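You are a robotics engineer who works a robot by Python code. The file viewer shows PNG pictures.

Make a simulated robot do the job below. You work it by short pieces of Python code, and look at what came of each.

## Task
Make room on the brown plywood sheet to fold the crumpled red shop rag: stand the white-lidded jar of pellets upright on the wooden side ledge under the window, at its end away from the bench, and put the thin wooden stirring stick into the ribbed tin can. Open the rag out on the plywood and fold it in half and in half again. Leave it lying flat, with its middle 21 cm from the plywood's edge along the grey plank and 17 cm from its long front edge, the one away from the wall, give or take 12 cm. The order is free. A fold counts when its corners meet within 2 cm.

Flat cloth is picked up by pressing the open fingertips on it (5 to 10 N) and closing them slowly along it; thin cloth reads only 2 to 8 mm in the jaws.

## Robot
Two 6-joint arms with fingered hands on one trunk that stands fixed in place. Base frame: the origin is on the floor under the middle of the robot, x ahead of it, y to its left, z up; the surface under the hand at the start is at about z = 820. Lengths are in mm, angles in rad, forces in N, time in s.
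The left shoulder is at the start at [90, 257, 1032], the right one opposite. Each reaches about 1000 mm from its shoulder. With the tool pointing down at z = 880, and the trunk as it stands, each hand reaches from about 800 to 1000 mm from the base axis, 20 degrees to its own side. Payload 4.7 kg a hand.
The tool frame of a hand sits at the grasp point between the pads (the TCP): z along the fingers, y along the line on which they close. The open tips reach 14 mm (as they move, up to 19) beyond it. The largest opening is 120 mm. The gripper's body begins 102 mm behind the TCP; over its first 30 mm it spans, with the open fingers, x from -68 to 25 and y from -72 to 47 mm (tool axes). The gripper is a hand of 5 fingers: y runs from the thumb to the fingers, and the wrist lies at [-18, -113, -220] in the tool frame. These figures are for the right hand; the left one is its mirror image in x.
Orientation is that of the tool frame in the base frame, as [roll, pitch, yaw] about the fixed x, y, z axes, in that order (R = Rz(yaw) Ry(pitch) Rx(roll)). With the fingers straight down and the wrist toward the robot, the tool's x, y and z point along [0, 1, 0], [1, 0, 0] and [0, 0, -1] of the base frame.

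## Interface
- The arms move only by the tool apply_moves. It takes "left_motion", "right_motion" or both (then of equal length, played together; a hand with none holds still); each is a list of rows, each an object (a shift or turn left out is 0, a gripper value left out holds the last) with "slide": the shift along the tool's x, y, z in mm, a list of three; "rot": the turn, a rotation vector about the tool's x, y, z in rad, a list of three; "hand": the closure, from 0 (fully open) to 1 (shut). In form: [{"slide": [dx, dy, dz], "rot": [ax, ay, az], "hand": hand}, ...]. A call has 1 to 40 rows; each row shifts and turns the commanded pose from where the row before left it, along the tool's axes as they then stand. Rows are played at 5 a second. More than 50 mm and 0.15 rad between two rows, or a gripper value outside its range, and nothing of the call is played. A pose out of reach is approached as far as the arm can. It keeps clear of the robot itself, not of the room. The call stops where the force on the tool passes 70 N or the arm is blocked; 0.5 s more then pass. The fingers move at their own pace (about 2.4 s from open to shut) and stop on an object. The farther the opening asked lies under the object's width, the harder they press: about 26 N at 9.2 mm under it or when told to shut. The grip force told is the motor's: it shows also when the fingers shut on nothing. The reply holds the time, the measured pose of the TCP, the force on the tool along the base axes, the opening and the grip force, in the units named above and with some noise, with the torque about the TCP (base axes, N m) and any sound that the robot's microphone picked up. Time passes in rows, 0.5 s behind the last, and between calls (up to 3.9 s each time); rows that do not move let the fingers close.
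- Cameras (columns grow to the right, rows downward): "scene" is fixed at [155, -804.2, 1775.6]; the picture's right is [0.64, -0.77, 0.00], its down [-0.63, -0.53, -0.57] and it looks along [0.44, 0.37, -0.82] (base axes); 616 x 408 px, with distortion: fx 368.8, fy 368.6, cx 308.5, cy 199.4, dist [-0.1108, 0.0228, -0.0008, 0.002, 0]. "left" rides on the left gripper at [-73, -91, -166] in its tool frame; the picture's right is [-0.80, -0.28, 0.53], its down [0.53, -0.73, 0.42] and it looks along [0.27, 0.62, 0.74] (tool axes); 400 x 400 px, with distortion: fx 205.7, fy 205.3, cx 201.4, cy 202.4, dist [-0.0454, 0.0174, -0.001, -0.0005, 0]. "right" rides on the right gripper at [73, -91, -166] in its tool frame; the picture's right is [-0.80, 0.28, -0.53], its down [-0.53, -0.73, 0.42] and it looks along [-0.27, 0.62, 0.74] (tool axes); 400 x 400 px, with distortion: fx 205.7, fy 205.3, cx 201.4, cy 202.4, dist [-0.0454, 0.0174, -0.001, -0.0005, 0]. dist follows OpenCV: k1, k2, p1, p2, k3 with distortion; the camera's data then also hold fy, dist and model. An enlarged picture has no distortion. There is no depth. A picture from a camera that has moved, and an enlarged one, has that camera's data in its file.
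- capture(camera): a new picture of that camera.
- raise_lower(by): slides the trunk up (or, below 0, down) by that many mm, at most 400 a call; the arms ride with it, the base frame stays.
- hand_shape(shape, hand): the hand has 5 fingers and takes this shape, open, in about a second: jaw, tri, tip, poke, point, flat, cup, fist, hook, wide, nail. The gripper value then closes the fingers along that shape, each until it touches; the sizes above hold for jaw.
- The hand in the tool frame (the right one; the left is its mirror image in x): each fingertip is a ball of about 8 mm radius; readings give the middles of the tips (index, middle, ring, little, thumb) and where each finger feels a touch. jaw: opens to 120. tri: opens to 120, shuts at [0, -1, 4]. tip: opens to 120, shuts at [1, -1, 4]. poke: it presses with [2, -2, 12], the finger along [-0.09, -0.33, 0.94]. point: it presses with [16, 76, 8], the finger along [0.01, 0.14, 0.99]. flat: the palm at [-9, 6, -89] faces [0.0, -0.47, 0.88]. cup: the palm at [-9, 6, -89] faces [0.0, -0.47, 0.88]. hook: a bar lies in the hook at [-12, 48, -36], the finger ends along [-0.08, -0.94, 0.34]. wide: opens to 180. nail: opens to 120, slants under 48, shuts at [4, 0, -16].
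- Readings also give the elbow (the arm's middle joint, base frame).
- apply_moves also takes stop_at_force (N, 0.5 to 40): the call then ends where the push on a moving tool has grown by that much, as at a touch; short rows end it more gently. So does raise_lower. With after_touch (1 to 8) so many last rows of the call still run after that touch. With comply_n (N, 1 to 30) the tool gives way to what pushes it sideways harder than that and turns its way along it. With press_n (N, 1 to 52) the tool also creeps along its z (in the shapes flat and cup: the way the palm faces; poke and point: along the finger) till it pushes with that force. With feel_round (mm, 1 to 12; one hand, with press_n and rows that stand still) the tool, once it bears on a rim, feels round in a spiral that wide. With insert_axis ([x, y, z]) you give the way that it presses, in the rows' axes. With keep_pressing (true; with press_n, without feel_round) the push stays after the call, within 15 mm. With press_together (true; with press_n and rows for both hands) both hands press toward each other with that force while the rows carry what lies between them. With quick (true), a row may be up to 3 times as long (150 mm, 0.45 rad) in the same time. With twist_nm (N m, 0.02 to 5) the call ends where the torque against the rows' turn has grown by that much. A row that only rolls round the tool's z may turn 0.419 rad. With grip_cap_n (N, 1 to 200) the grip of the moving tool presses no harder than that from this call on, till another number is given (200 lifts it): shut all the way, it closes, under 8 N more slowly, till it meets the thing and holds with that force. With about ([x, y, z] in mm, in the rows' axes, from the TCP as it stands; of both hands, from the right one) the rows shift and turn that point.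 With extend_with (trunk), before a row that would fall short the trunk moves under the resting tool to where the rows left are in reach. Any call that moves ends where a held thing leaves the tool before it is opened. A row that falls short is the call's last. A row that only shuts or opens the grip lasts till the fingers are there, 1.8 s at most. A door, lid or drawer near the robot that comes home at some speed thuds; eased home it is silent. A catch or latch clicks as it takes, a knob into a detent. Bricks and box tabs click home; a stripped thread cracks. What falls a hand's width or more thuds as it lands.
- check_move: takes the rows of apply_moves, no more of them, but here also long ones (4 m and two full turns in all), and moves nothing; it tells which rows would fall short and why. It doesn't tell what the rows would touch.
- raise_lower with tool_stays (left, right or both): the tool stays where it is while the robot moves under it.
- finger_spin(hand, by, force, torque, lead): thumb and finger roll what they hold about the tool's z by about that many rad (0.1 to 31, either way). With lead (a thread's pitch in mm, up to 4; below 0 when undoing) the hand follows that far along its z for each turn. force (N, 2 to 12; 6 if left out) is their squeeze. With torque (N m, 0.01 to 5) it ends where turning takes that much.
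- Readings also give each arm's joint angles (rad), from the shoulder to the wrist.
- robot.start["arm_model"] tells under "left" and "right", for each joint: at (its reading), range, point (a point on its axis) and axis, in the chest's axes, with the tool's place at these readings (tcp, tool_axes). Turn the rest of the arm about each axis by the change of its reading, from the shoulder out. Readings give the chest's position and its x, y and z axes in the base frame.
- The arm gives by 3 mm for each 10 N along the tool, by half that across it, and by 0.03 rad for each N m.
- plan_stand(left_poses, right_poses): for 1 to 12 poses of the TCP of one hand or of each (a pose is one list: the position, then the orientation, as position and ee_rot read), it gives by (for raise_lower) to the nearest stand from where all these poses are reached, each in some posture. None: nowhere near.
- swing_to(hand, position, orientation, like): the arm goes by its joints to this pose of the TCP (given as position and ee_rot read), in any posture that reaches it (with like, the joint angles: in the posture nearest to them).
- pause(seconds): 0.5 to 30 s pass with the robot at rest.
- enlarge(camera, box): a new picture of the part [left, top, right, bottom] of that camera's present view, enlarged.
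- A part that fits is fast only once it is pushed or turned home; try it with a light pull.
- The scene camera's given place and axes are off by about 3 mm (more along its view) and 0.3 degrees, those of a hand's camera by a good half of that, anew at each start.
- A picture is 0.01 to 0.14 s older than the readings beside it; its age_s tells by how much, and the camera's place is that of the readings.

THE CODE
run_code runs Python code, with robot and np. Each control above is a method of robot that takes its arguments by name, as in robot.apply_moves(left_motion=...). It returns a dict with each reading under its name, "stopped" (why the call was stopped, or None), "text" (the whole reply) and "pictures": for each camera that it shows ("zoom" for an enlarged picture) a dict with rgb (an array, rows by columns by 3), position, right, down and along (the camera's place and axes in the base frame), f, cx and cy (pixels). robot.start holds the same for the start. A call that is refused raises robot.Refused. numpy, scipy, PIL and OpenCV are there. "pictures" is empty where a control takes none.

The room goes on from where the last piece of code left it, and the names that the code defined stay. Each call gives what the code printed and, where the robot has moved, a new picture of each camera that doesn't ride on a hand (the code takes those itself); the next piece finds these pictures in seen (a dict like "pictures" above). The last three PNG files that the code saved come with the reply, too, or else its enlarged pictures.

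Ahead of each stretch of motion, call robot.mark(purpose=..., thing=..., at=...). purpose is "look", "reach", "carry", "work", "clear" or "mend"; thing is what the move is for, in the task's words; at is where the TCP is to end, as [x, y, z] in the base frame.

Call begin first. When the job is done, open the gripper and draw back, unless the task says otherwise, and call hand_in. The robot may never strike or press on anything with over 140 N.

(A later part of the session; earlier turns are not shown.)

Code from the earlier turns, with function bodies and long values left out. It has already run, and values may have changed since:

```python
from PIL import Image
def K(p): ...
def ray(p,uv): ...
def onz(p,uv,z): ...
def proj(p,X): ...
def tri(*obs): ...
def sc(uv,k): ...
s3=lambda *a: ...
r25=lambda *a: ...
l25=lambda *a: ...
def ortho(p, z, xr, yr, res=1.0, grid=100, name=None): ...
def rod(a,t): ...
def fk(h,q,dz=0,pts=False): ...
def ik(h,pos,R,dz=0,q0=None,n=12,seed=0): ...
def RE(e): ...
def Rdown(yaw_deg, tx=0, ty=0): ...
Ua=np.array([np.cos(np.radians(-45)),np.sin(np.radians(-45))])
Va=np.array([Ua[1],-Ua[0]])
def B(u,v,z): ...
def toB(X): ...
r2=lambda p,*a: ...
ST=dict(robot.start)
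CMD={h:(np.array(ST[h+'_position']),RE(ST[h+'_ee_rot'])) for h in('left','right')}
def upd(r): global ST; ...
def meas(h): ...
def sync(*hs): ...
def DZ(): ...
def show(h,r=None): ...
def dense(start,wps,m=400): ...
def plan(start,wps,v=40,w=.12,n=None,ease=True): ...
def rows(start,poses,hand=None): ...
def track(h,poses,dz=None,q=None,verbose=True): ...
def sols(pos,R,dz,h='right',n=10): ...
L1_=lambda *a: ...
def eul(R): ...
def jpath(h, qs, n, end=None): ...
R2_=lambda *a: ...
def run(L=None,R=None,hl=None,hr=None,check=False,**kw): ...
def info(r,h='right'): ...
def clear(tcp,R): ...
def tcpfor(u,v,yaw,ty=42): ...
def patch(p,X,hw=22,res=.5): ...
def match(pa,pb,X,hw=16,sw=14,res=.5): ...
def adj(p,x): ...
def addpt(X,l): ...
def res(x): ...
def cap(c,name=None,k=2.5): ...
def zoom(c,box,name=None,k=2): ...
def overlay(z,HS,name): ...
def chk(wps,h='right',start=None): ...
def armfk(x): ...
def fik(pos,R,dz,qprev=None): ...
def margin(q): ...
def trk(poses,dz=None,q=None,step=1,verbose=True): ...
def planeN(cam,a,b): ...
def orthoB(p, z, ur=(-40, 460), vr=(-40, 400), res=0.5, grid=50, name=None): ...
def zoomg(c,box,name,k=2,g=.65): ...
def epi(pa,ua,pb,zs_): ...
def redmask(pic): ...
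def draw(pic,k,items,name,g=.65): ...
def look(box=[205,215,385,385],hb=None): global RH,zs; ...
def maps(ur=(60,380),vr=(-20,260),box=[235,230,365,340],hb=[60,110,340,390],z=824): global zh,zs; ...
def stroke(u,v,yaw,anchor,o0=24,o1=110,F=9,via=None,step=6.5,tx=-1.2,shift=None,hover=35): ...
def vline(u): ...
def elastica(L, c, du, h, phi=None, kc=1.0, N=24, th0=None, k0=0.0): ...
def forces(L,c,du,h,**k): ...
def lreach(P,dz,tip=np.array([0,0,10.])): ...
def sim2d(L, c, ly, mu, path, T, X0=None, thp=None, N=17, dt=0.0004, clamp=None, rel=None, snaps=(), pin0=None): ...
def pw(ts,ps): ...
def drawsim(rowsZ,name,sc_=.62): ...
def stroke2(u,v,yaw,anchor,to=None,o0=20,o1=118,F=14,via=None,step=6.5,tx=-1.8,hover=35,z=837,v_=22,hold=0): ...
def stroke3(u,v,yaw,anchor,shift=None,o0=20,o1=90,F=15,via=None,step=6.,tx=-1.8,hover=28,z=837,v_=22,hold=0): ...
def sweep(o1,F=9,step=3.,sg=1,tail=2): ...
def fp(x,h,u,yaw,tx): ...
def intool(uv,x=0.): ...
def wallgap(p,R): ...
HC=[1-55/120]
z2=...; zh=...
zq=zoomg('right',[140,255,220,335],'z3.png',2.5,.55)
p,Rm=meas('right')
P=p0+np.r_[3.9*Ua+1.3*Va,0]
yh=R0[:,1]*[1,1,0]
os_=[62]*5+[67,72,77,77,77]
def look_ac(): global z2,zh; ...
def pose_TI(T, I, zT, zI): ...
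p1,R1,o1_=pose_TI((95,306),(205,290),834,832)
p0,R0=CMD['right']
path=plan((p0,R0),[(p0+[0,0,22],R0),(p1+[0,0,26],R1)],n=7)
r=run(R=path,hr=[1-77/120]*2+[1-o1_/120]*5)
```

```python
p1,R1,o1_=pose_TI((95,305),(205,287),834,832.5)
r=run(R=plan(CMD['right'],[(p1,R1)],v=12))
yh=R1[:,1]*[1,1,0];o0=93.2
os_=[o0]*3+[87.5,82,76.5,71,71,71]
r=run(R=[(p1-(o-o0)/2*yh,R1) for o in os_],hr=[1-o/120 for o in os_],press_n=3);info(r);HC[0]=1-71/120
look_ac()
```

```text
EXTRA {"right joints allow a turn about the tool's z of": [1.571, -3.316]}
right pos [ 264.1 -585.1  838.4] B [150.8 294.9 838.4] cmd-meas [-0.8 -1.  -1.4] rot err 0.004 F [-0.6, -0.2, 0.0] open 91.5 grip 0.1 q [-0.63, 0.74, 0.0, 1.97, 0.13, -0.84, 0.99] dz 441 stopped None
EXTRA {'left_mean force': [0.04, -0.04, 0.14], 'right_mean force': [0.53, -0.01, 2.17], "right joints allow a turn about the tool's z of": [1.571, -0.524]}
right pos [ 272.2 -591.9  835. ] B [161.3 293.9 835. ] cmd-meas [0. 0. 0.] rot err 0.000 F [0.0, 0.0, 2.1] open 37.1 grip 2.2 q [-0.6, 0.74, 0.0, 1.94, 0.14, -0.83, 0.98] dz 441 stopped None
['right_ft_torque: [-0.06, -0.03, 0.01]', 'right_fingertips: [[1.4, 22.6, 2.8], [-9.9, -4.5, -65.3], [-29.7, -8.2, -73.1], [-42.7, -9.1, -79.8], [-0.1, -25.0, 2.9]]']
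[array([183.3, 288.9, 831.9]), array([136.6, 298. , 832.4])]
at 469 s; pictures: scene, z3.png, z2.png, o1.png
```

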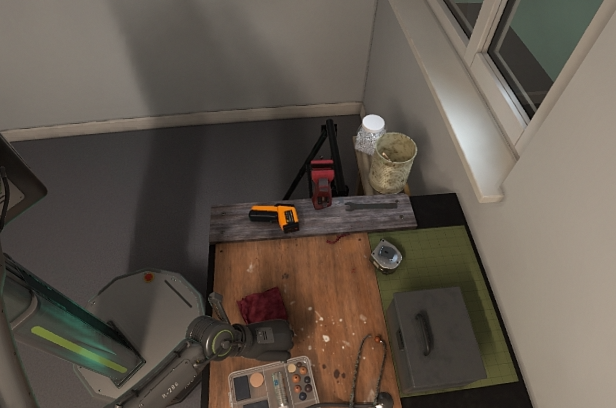

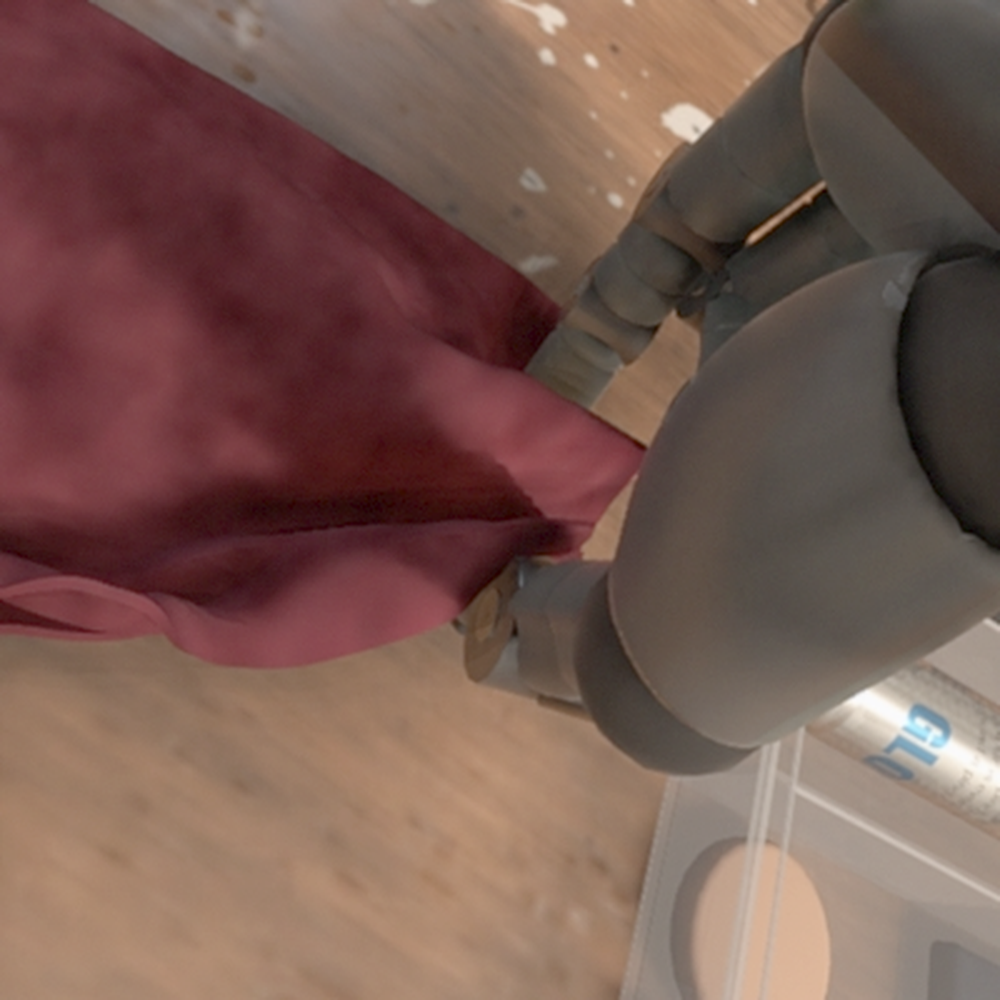

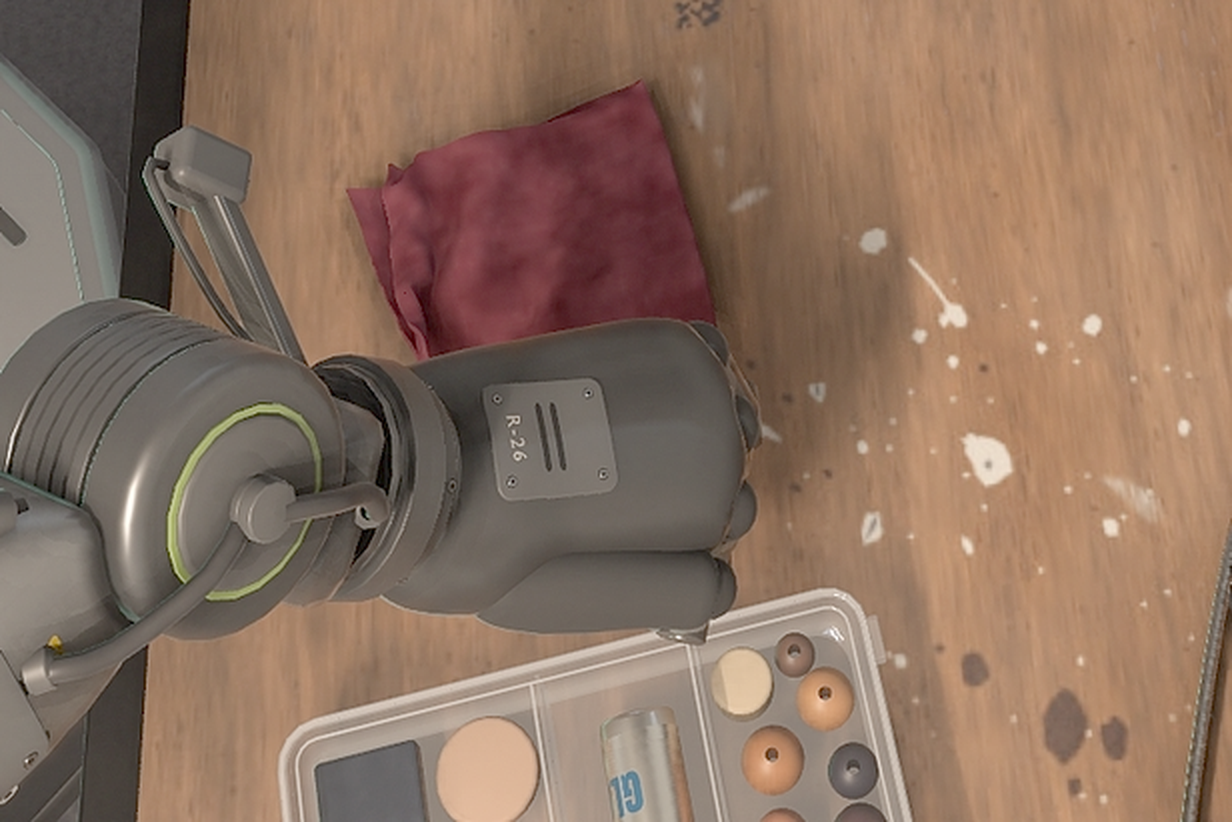

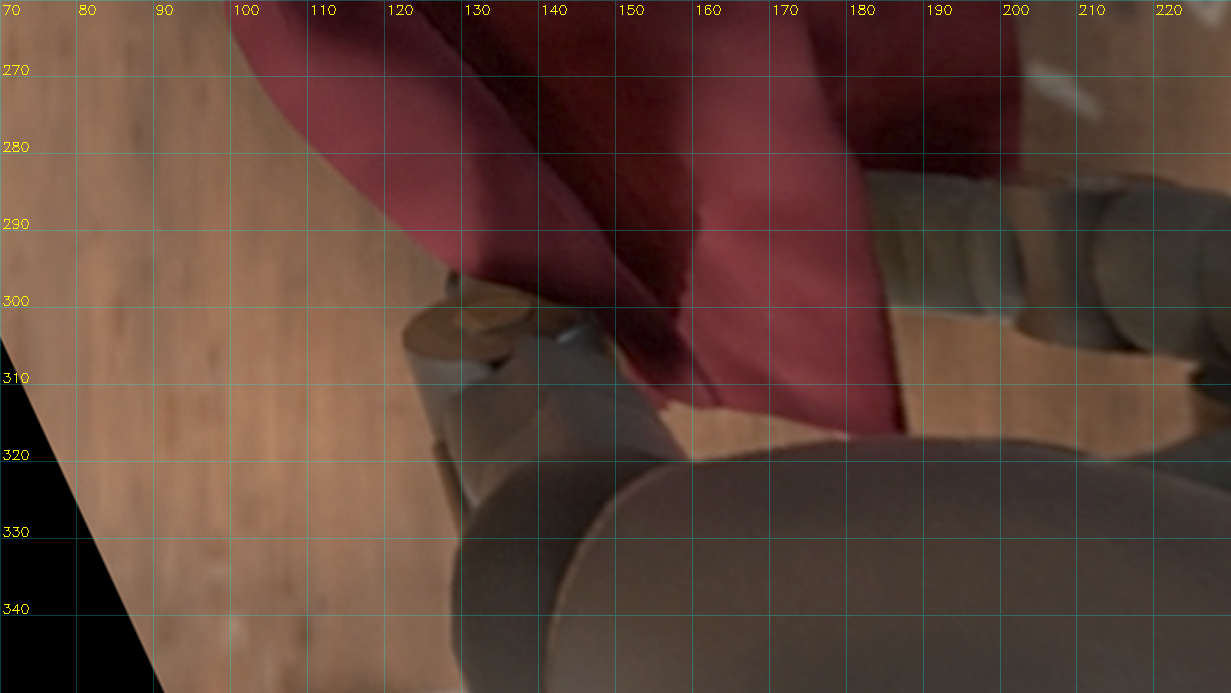

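```python
print(r['text'])
zh=zoomg('right',[140,190,260,310],'z3.png',2.5,.5)
zs=zoomg('scene',[215,275,335,385],'z2.png',2.,.6)
```

```text
t: 469.1
left_position: [700.4, -123.7, 1642.9]
left_ee_rot: [-3.141, -0.003, 1.572]
left_force: [0.4, -0.7, -1.4]
left_mean force: [0.04, -0.04, 0.14]
left_ft_torque: [0.0, 0.0, 0.0]
left_opening: 119.5
left_grasp_force: 0.0
left_shape: jaw
left_fingertips: [[-7.0, 68.3, 4.0], [12.7, 67.6, 5.2], [33.5, 69.1, 0.0], [50.8, 66.8, -21.8], [0.5, -69.4, 3.3]]
left_joint angles: [2.0, -0.037, 0.0, 0.759, 0.164, -2.023, 0.586]
left_elbow: [441.8, 63.0, 1621.2]
right_position: [272.2, -591.9, 835.0]
right_ee_rot: [-3.128, -0.003, 0.946]
right_force: [0.0, 0.0, 2.1]
right_mean force: [0.53, -0.01, 2.17]
right_ft_torque: [-0.06, -0.03, 0.01]
right_opening: 37.1
right_grasp_force: 2.2
right_shape: tip
right_fingertips: [[1.4, 22.6, 2.8], [-9.9, -4.5, -65.3], [-29.7, -8.2, -73.1], [-42.7, -9.1, -79.8], [-0.1, -25.0, 2.9]]
right_joint angles: [-0.604, 0.745, 0.0, 1.937, 0.145, -0.831, 0.981]
right_elbow: [-133.1, -543.8, 1179.9]
right joints allow a turn about the tool's z of: [1.571, -0.524]
trunk travel left (down, up): [-919.0, 21.0]
chest position: [3.6, -4.4, 1442.3]
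chest axes: [[1.0, 0.0, -0.0025], [0.0, 1.0, 0.0025], [0.0025, -0.0025, 1.0]]
at 469 s; pictures: z3.png, z2.png
```

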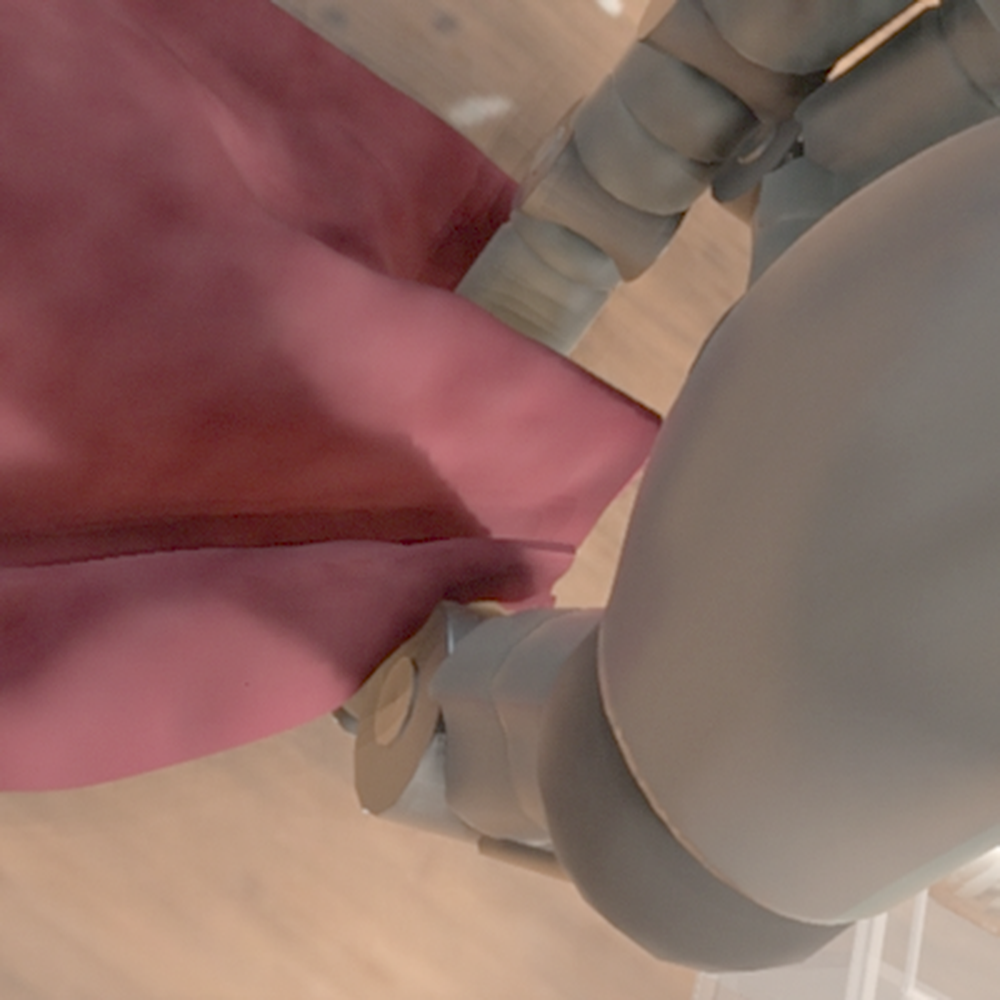

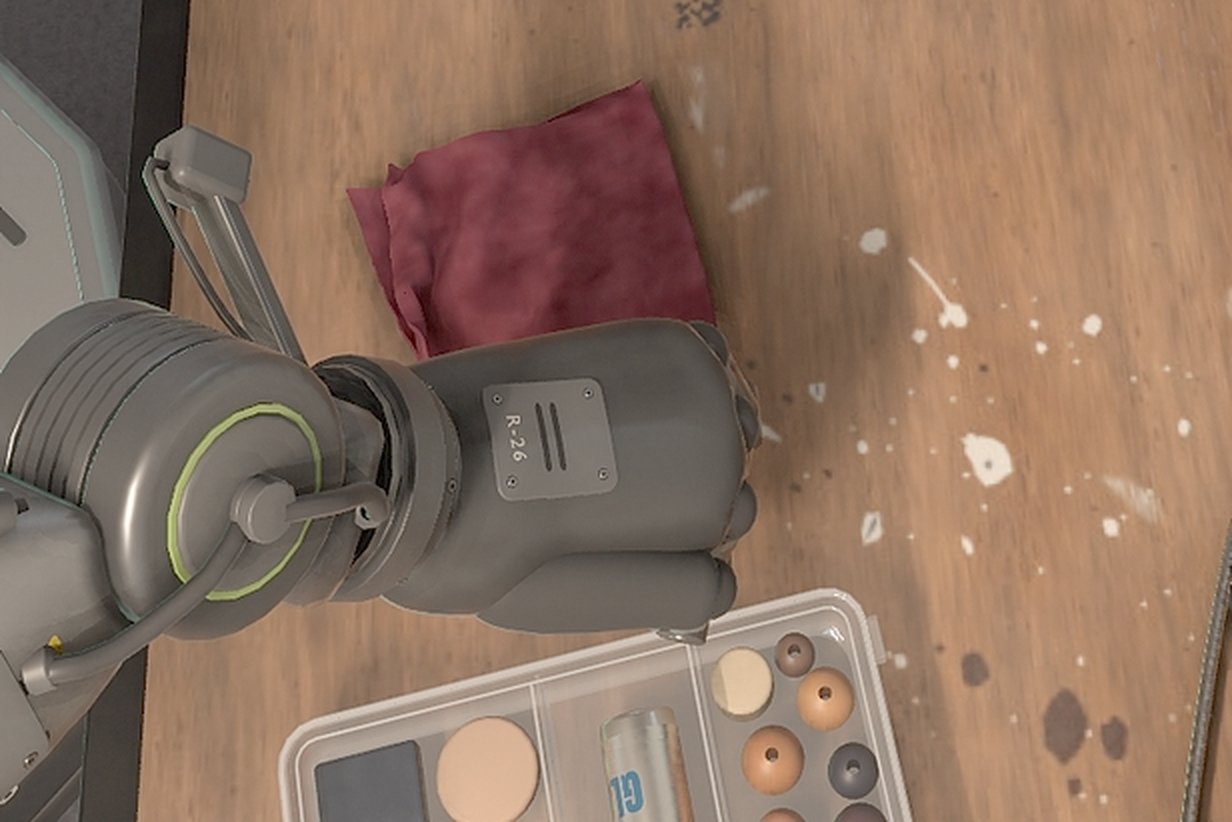

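```python
p0,R0=CMD['right'];t=np.array([1.4,22.6,2.8]);I=p0+R0@t
R1=R0@rod([1,0,0],np.radians(9));p1=I-R1@t
ps=plan((p0,R0),[(p1,R1)],n=3)+[(p1,R1)]
r=run(R=ps,press_n=3);info(r)
look_ac()
```

```text
EXTRA {"right joints allow a turn about the tool's z of": [1.396, -2.793]}
right pos [ 273.4 -593.1  840.7] B [163.  293.9 840.7] cmd-meas [0. 0. 0.] rot err 0.000 F [1.0, 0.9, 5.8] open 31.6 grip 0.6 q [-0.55, 0.82, 0.0, 1.92, 0.38, -0.95, 0.89] dz 441 stopped None
['right_ft_torque: [-0.04, -0.11, 0.04]', 'right_fingertips: [[1.1, 21.9, 3.9], [-10.3, -4.5, -57.7], [-29.9, -7.6, -68.3], [-43.2, -10.3, -74.5], [0.8, -26.1, 3.7]]']
[array([183.5, 289.4, 833.2]), array([136.9, 297.4, 841.4])]
at 470 s; pictures: scene, z3.png, z2.png, o1.png
```

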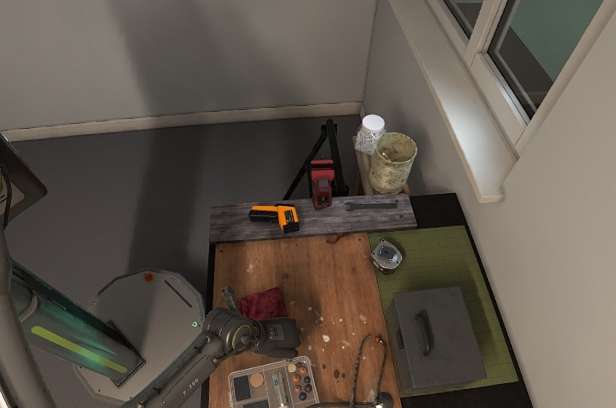

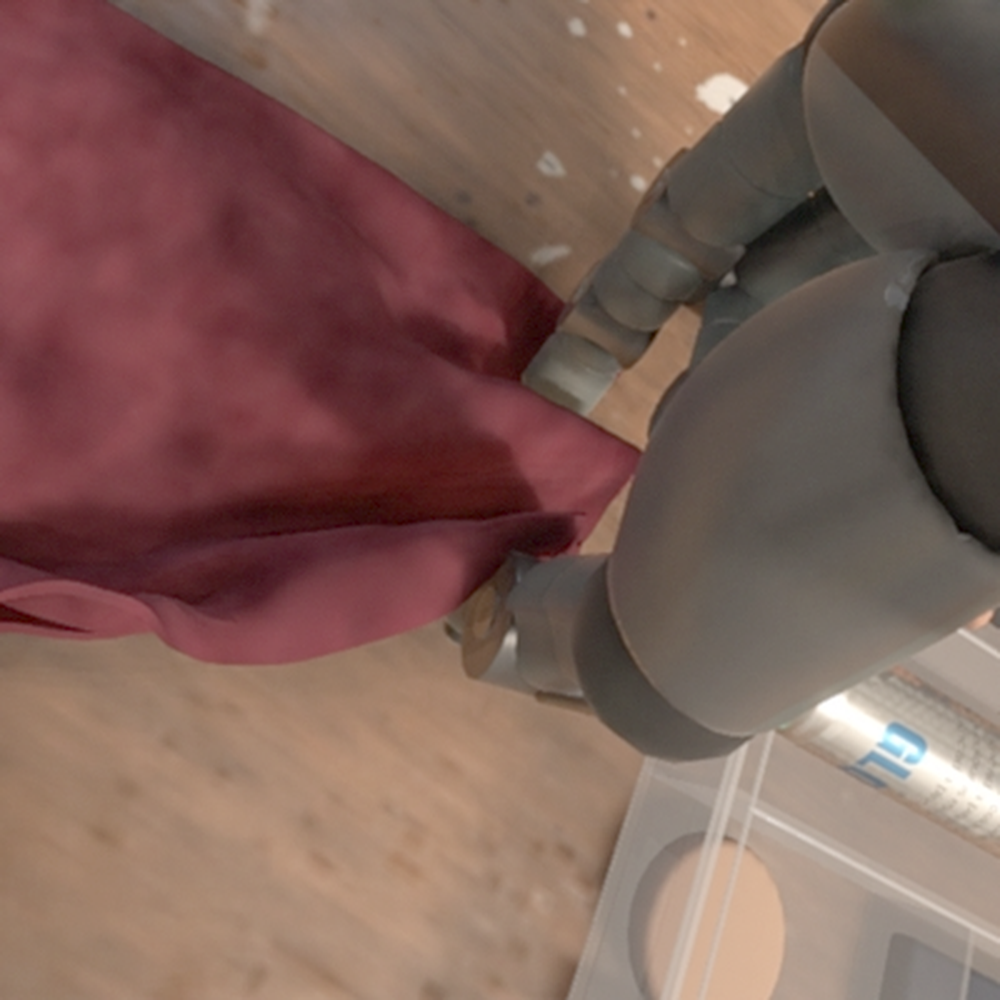

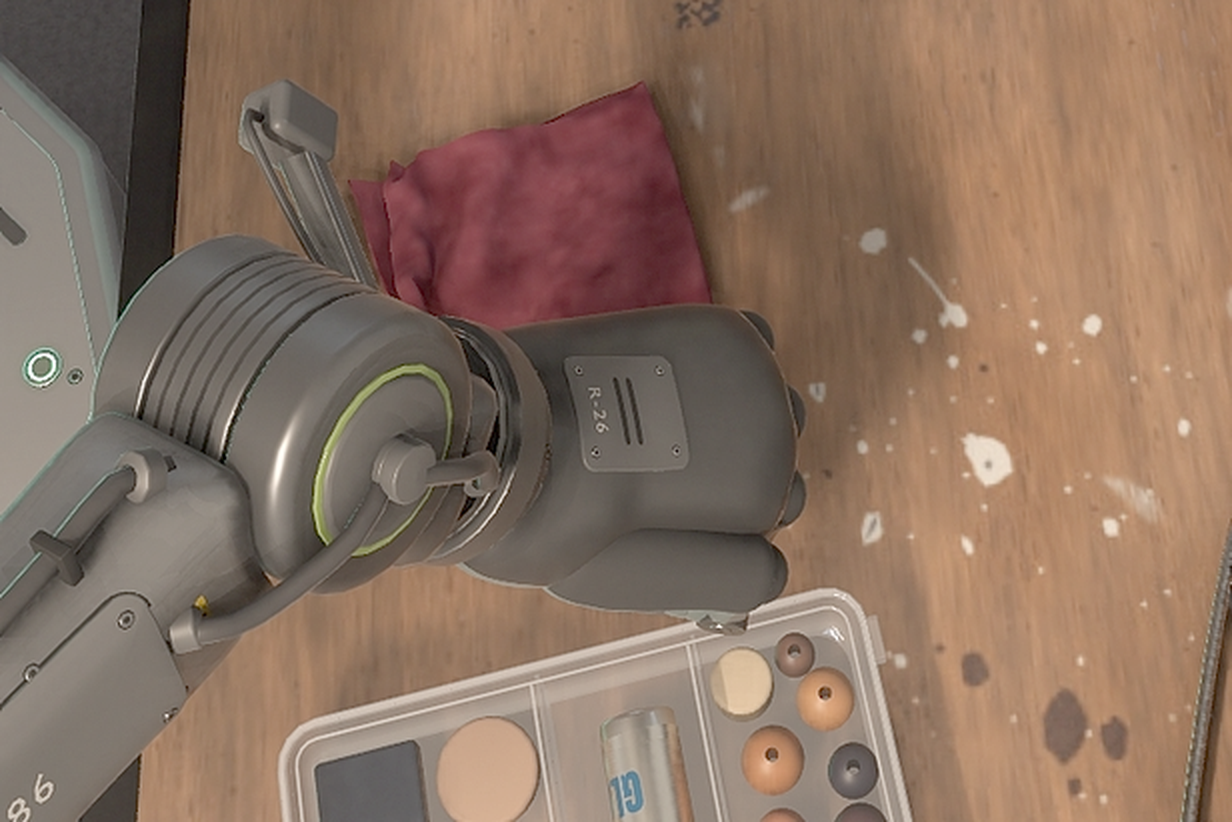

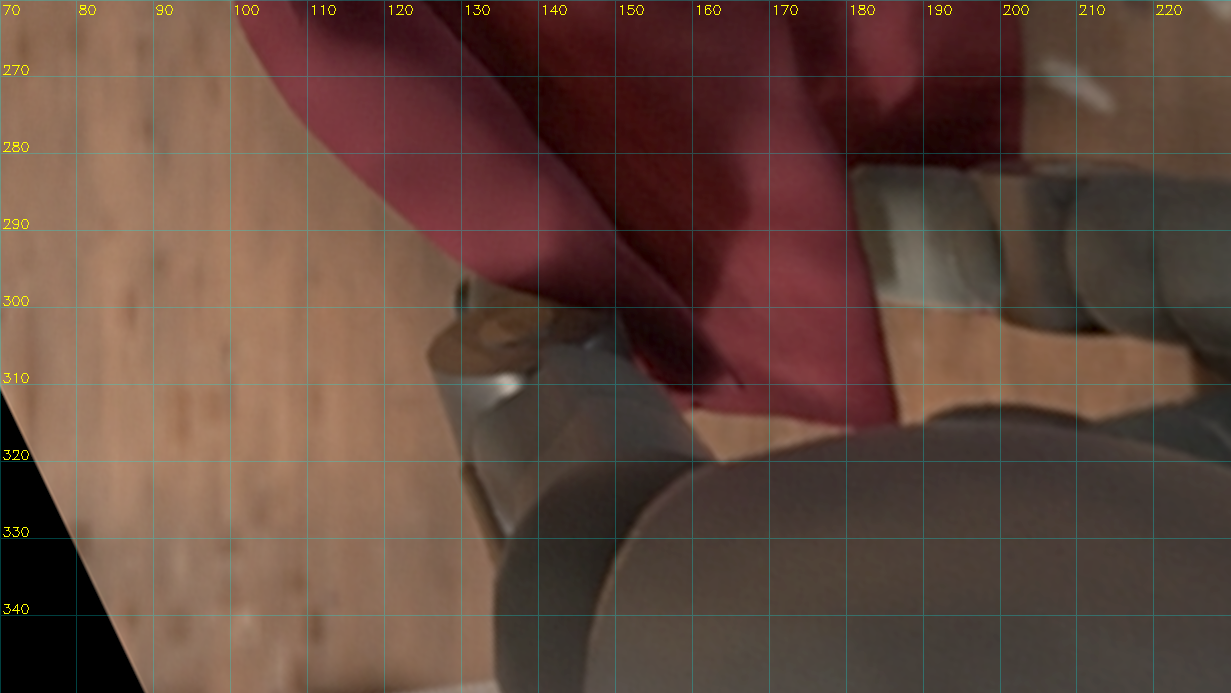

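```python
p1,R1,o1_=pose_TI((114,302),(206,286),840,832.5)
ps=plan(CMD['right'],[(p1,R1)],n=5,ease=False)+[(p1,R1)]
r=run(R=ps,hr=1-76/120,grip_cap_n=1);info(r);HC[0]=1-76/120
look_ac()
```

```text
EXTRA {"right joints allow a turn about the tool's z of": [1.571, -3.142]}
right pos [ 272.1 -591.2  839.6] B [160.7 293.5 839.6] cmd-meas [-0.1 -0.7  0.4] rot err 0.006 F [0.1, -0.5, 5.9] open 83.0 grip 0.1 q [-0.59, 0.78, 0.0, 1.94, 0.24, -0.88, 0.94] dz 441 stopped None
['right_ft_torque: [-0.18, -0.26, -0.02]', 'right_fingertips: [[-0.6, 51.9, 4.4], [-11.2, -6.1, -56.9], [-29.8, -7.4, -66.4], [-43.2, -10.0, -73.7], [-0.4, -47.9, 4.0]]']
[array([211.5, 285.4, 831.3]), array([113.4, 302.1, 839.2])]
at 473 s; pictures: scene, z3.png, z2.png, o1.png
```

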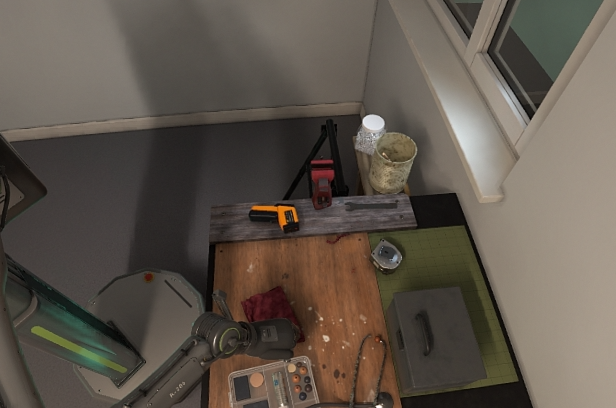

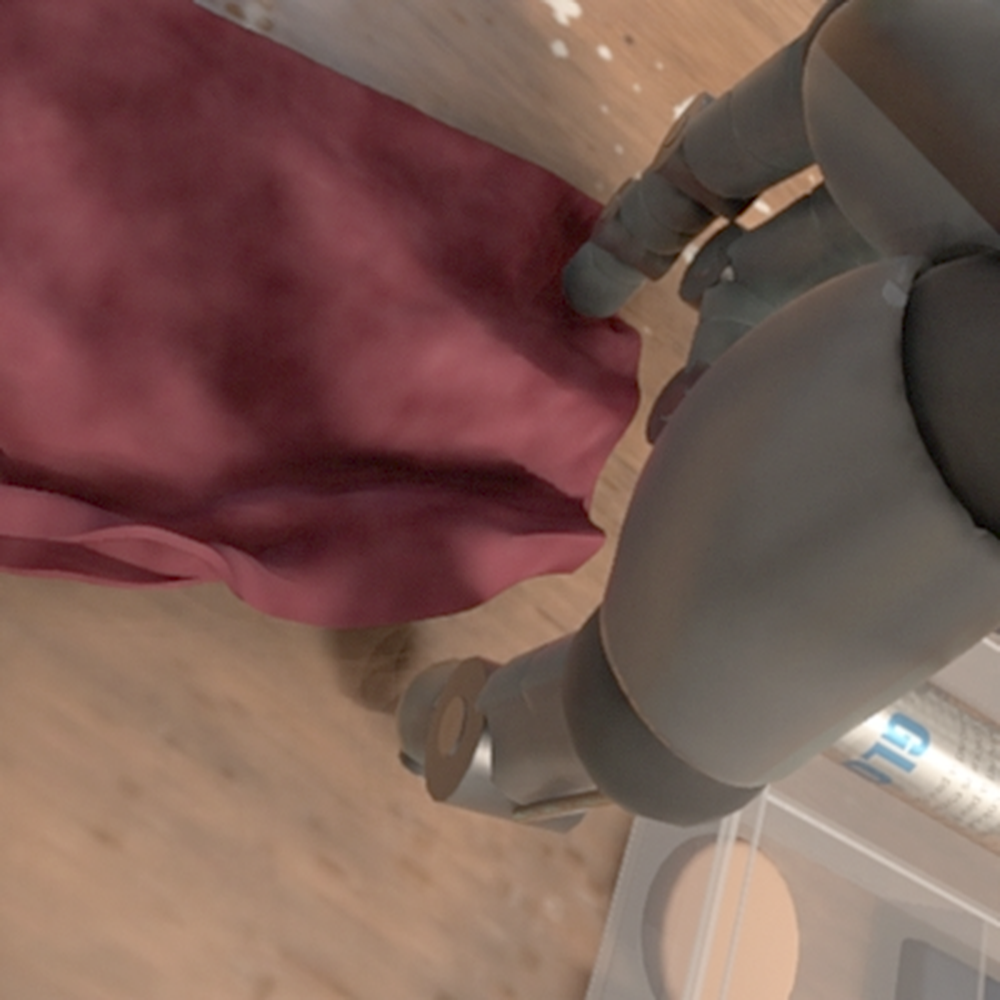

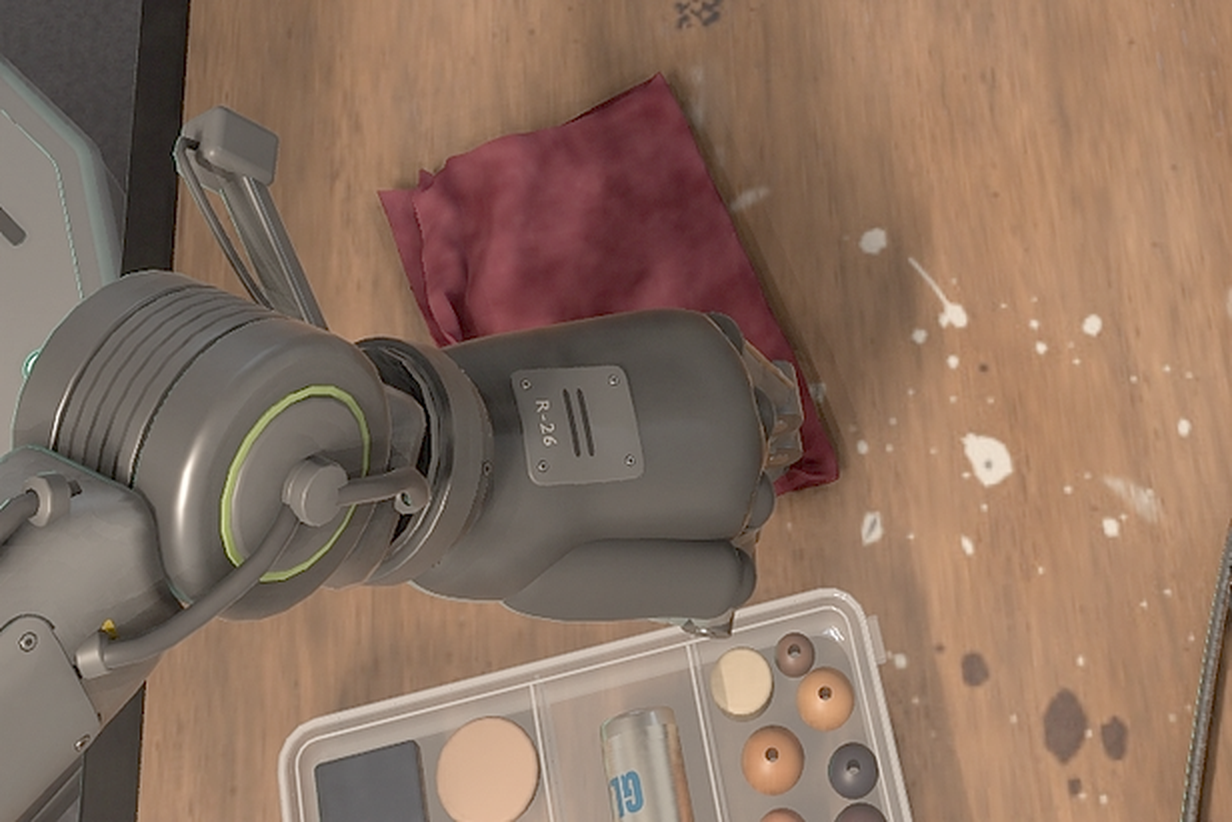

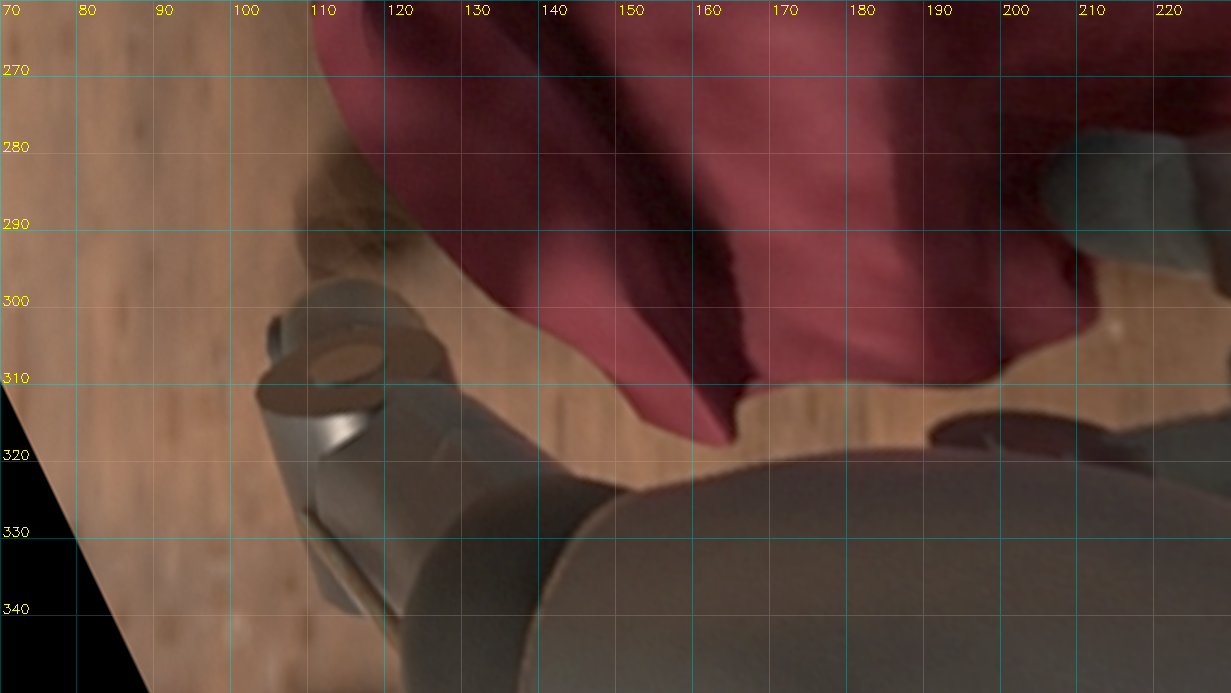

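```python
p0,R0=CMD['right']
path=plan((p0,R0),[(p0+[0,0,35],R0),(B(160,245,895),Rdown(-36))],v=22)
r=run(R=path);sync('right')
zh=zoomg('right',[90,150,290,350],'z3.png',2.5,.6)
z2=zoomg('scene',[240,320,305,363],'z2.png',2.,.6)
Image.fromarray(np.hstack([orthoB(p,825,(80,250),(230,350),res=.25,grid=10) for p in (zh,z2)])).save('o1.png')
```

```text
EXTRA {"right joints allow a turn about the tool's z of": [1.222, -2.967]}
right pos [ 305.3 -556.3  889.3] B [159.5 245.4 889.3] cmd-meas [ 0.6 -0.1  5.7] rot err 0.011 F [-0.3, 0.1, 0.1] open 78.3 grip 0.1 q [-0.56, 0.77, 0.0, 2.12, 0.15, -1.05, 1.02] dz 441 stopped None
at 475 s; pictures: scene, z3.png, z2.png, o1.png
```

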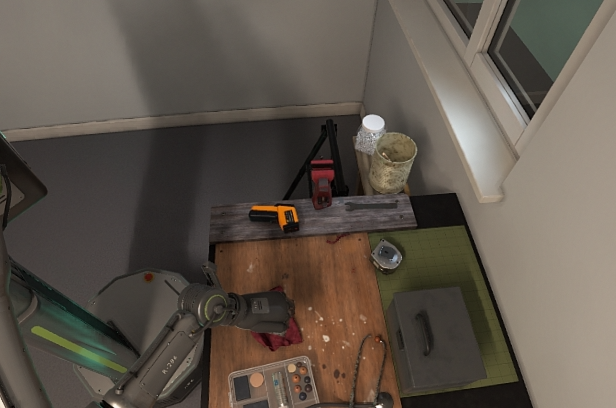

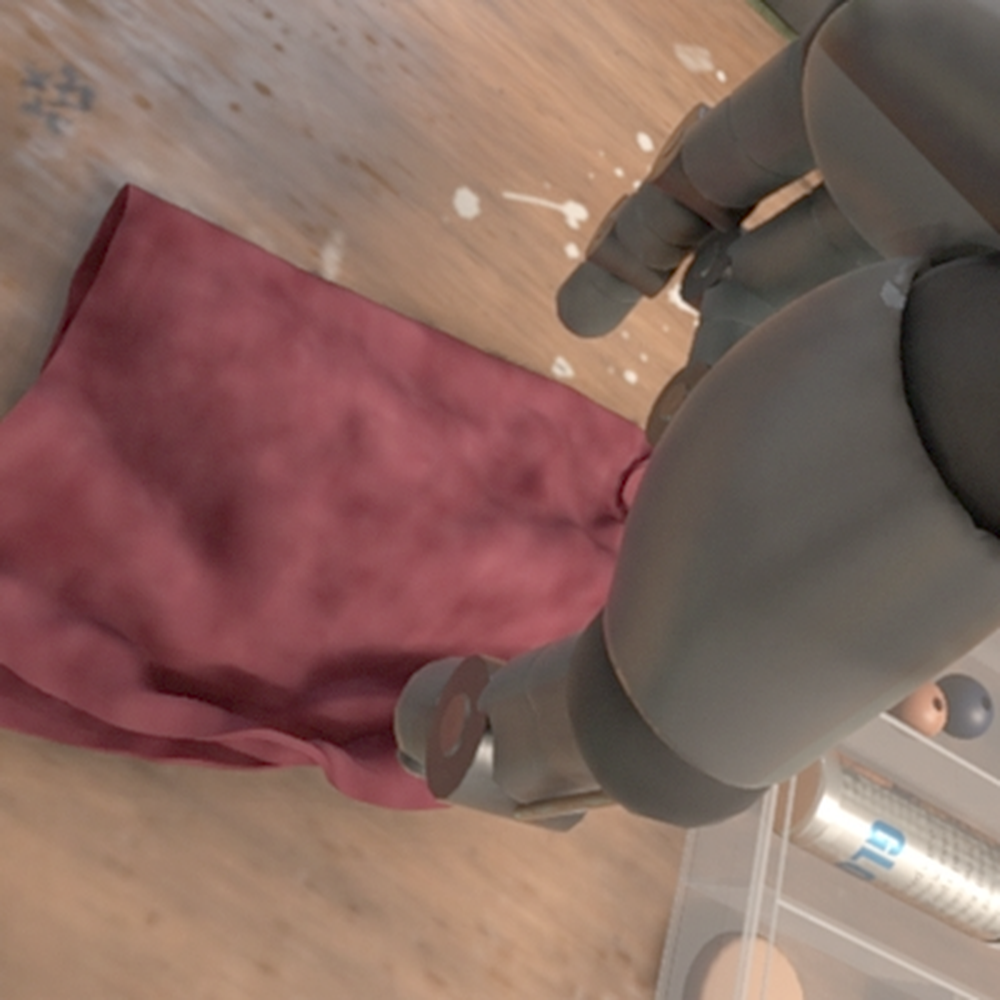

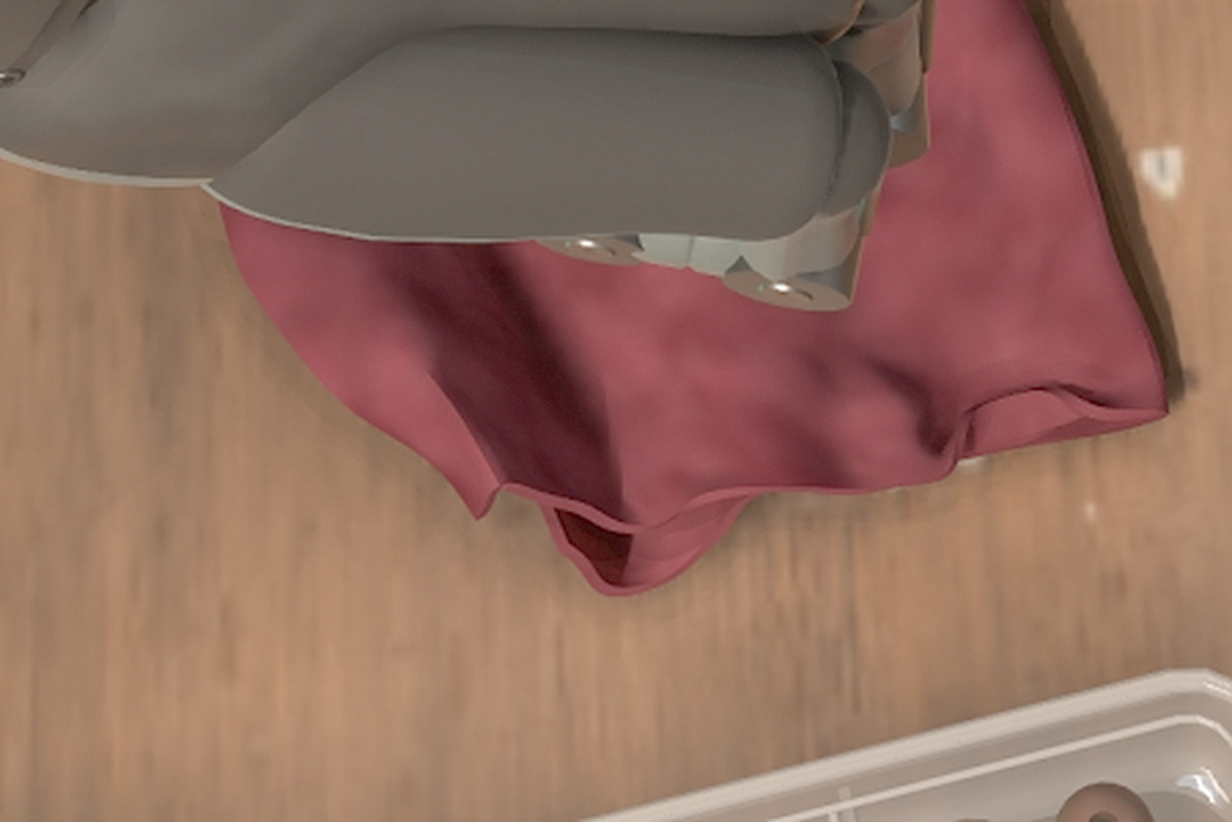

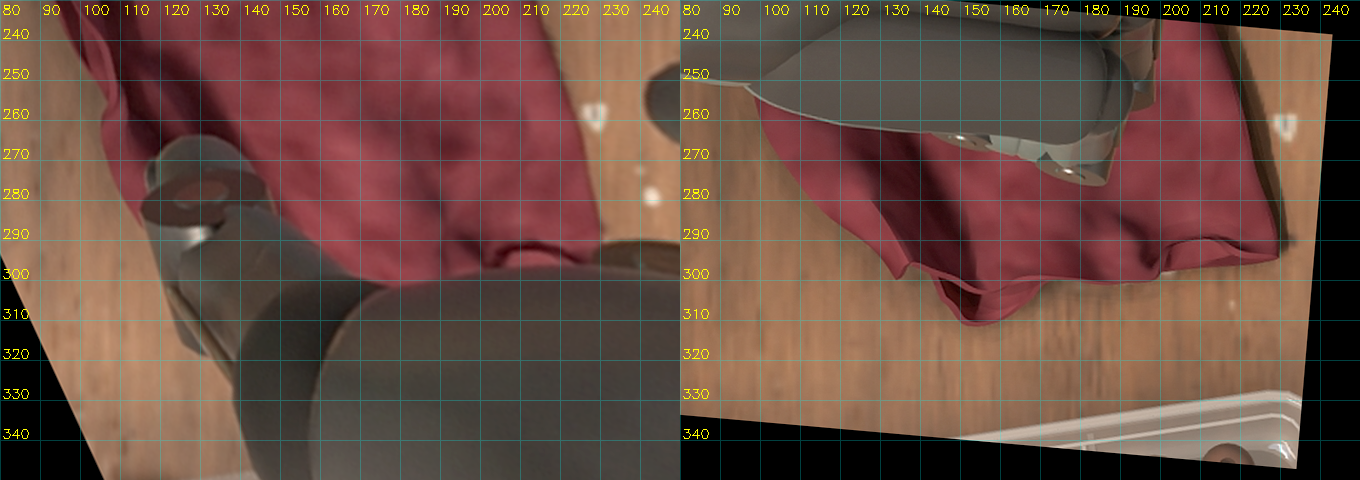

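```python
robot.mark(purpose='mend',thing='red shop rag',at=[float(x) for x in B(177,293,836)])
pF,RF,oF=pose_TI((146,303),(208,284),831.5,832.3);t=np.array([0.3,oF/2+8.2,3.8]);I=pF+RF@t
def about_I(deg,dz=0):
    R=RF@rod([1,0,0],np.radians(deg));return (I+[0,0,dz]-R@t,R)
path=plan(CMD['right'],[about_I(26,32),about_I(26,0.5)],v=22)
ok=run(R=path+[about_I(a) for a in(20,14,8,2)],check=True);print(oF,len(path))
if ok:
    r=run(R=path,hr=1-oF/120);info(r)
    look_ac()
```

```text
every row is in reach
46.850905930449414 8
EXTRA {"right joints allow a turn about the tool's z of": [1.222, -2.094]}
right pos [ 288.7 -604.   852.1] B [181.5 290.8 852.1] cmd-meas [-0.4 -1.5 -2.4] rot err 0.007 F [0.2, 0.4, -0.2] open 48.4 grip 0.0 q [-0.4, 0.93, 0.0, 1.79, 0.78, -1.14, 0.59] dz 441 stopped None
['right_ft_torque: [0.0, 0.02, -0.01]', 'right_fingertips: [[0.6, 31.0, 4.3], [-11.6, -3.5, -59.0], [-29.1, -7.4, -67.7], [-43.4, -9.8, -74.7], [0.1, -33.9, 3.9]]']
[array([206.5, 282.7, 835. ]), array([150.5, 300. , 863. ])]
at 477 s; pictures: scene, z3.png, z2.png, o1.png
```

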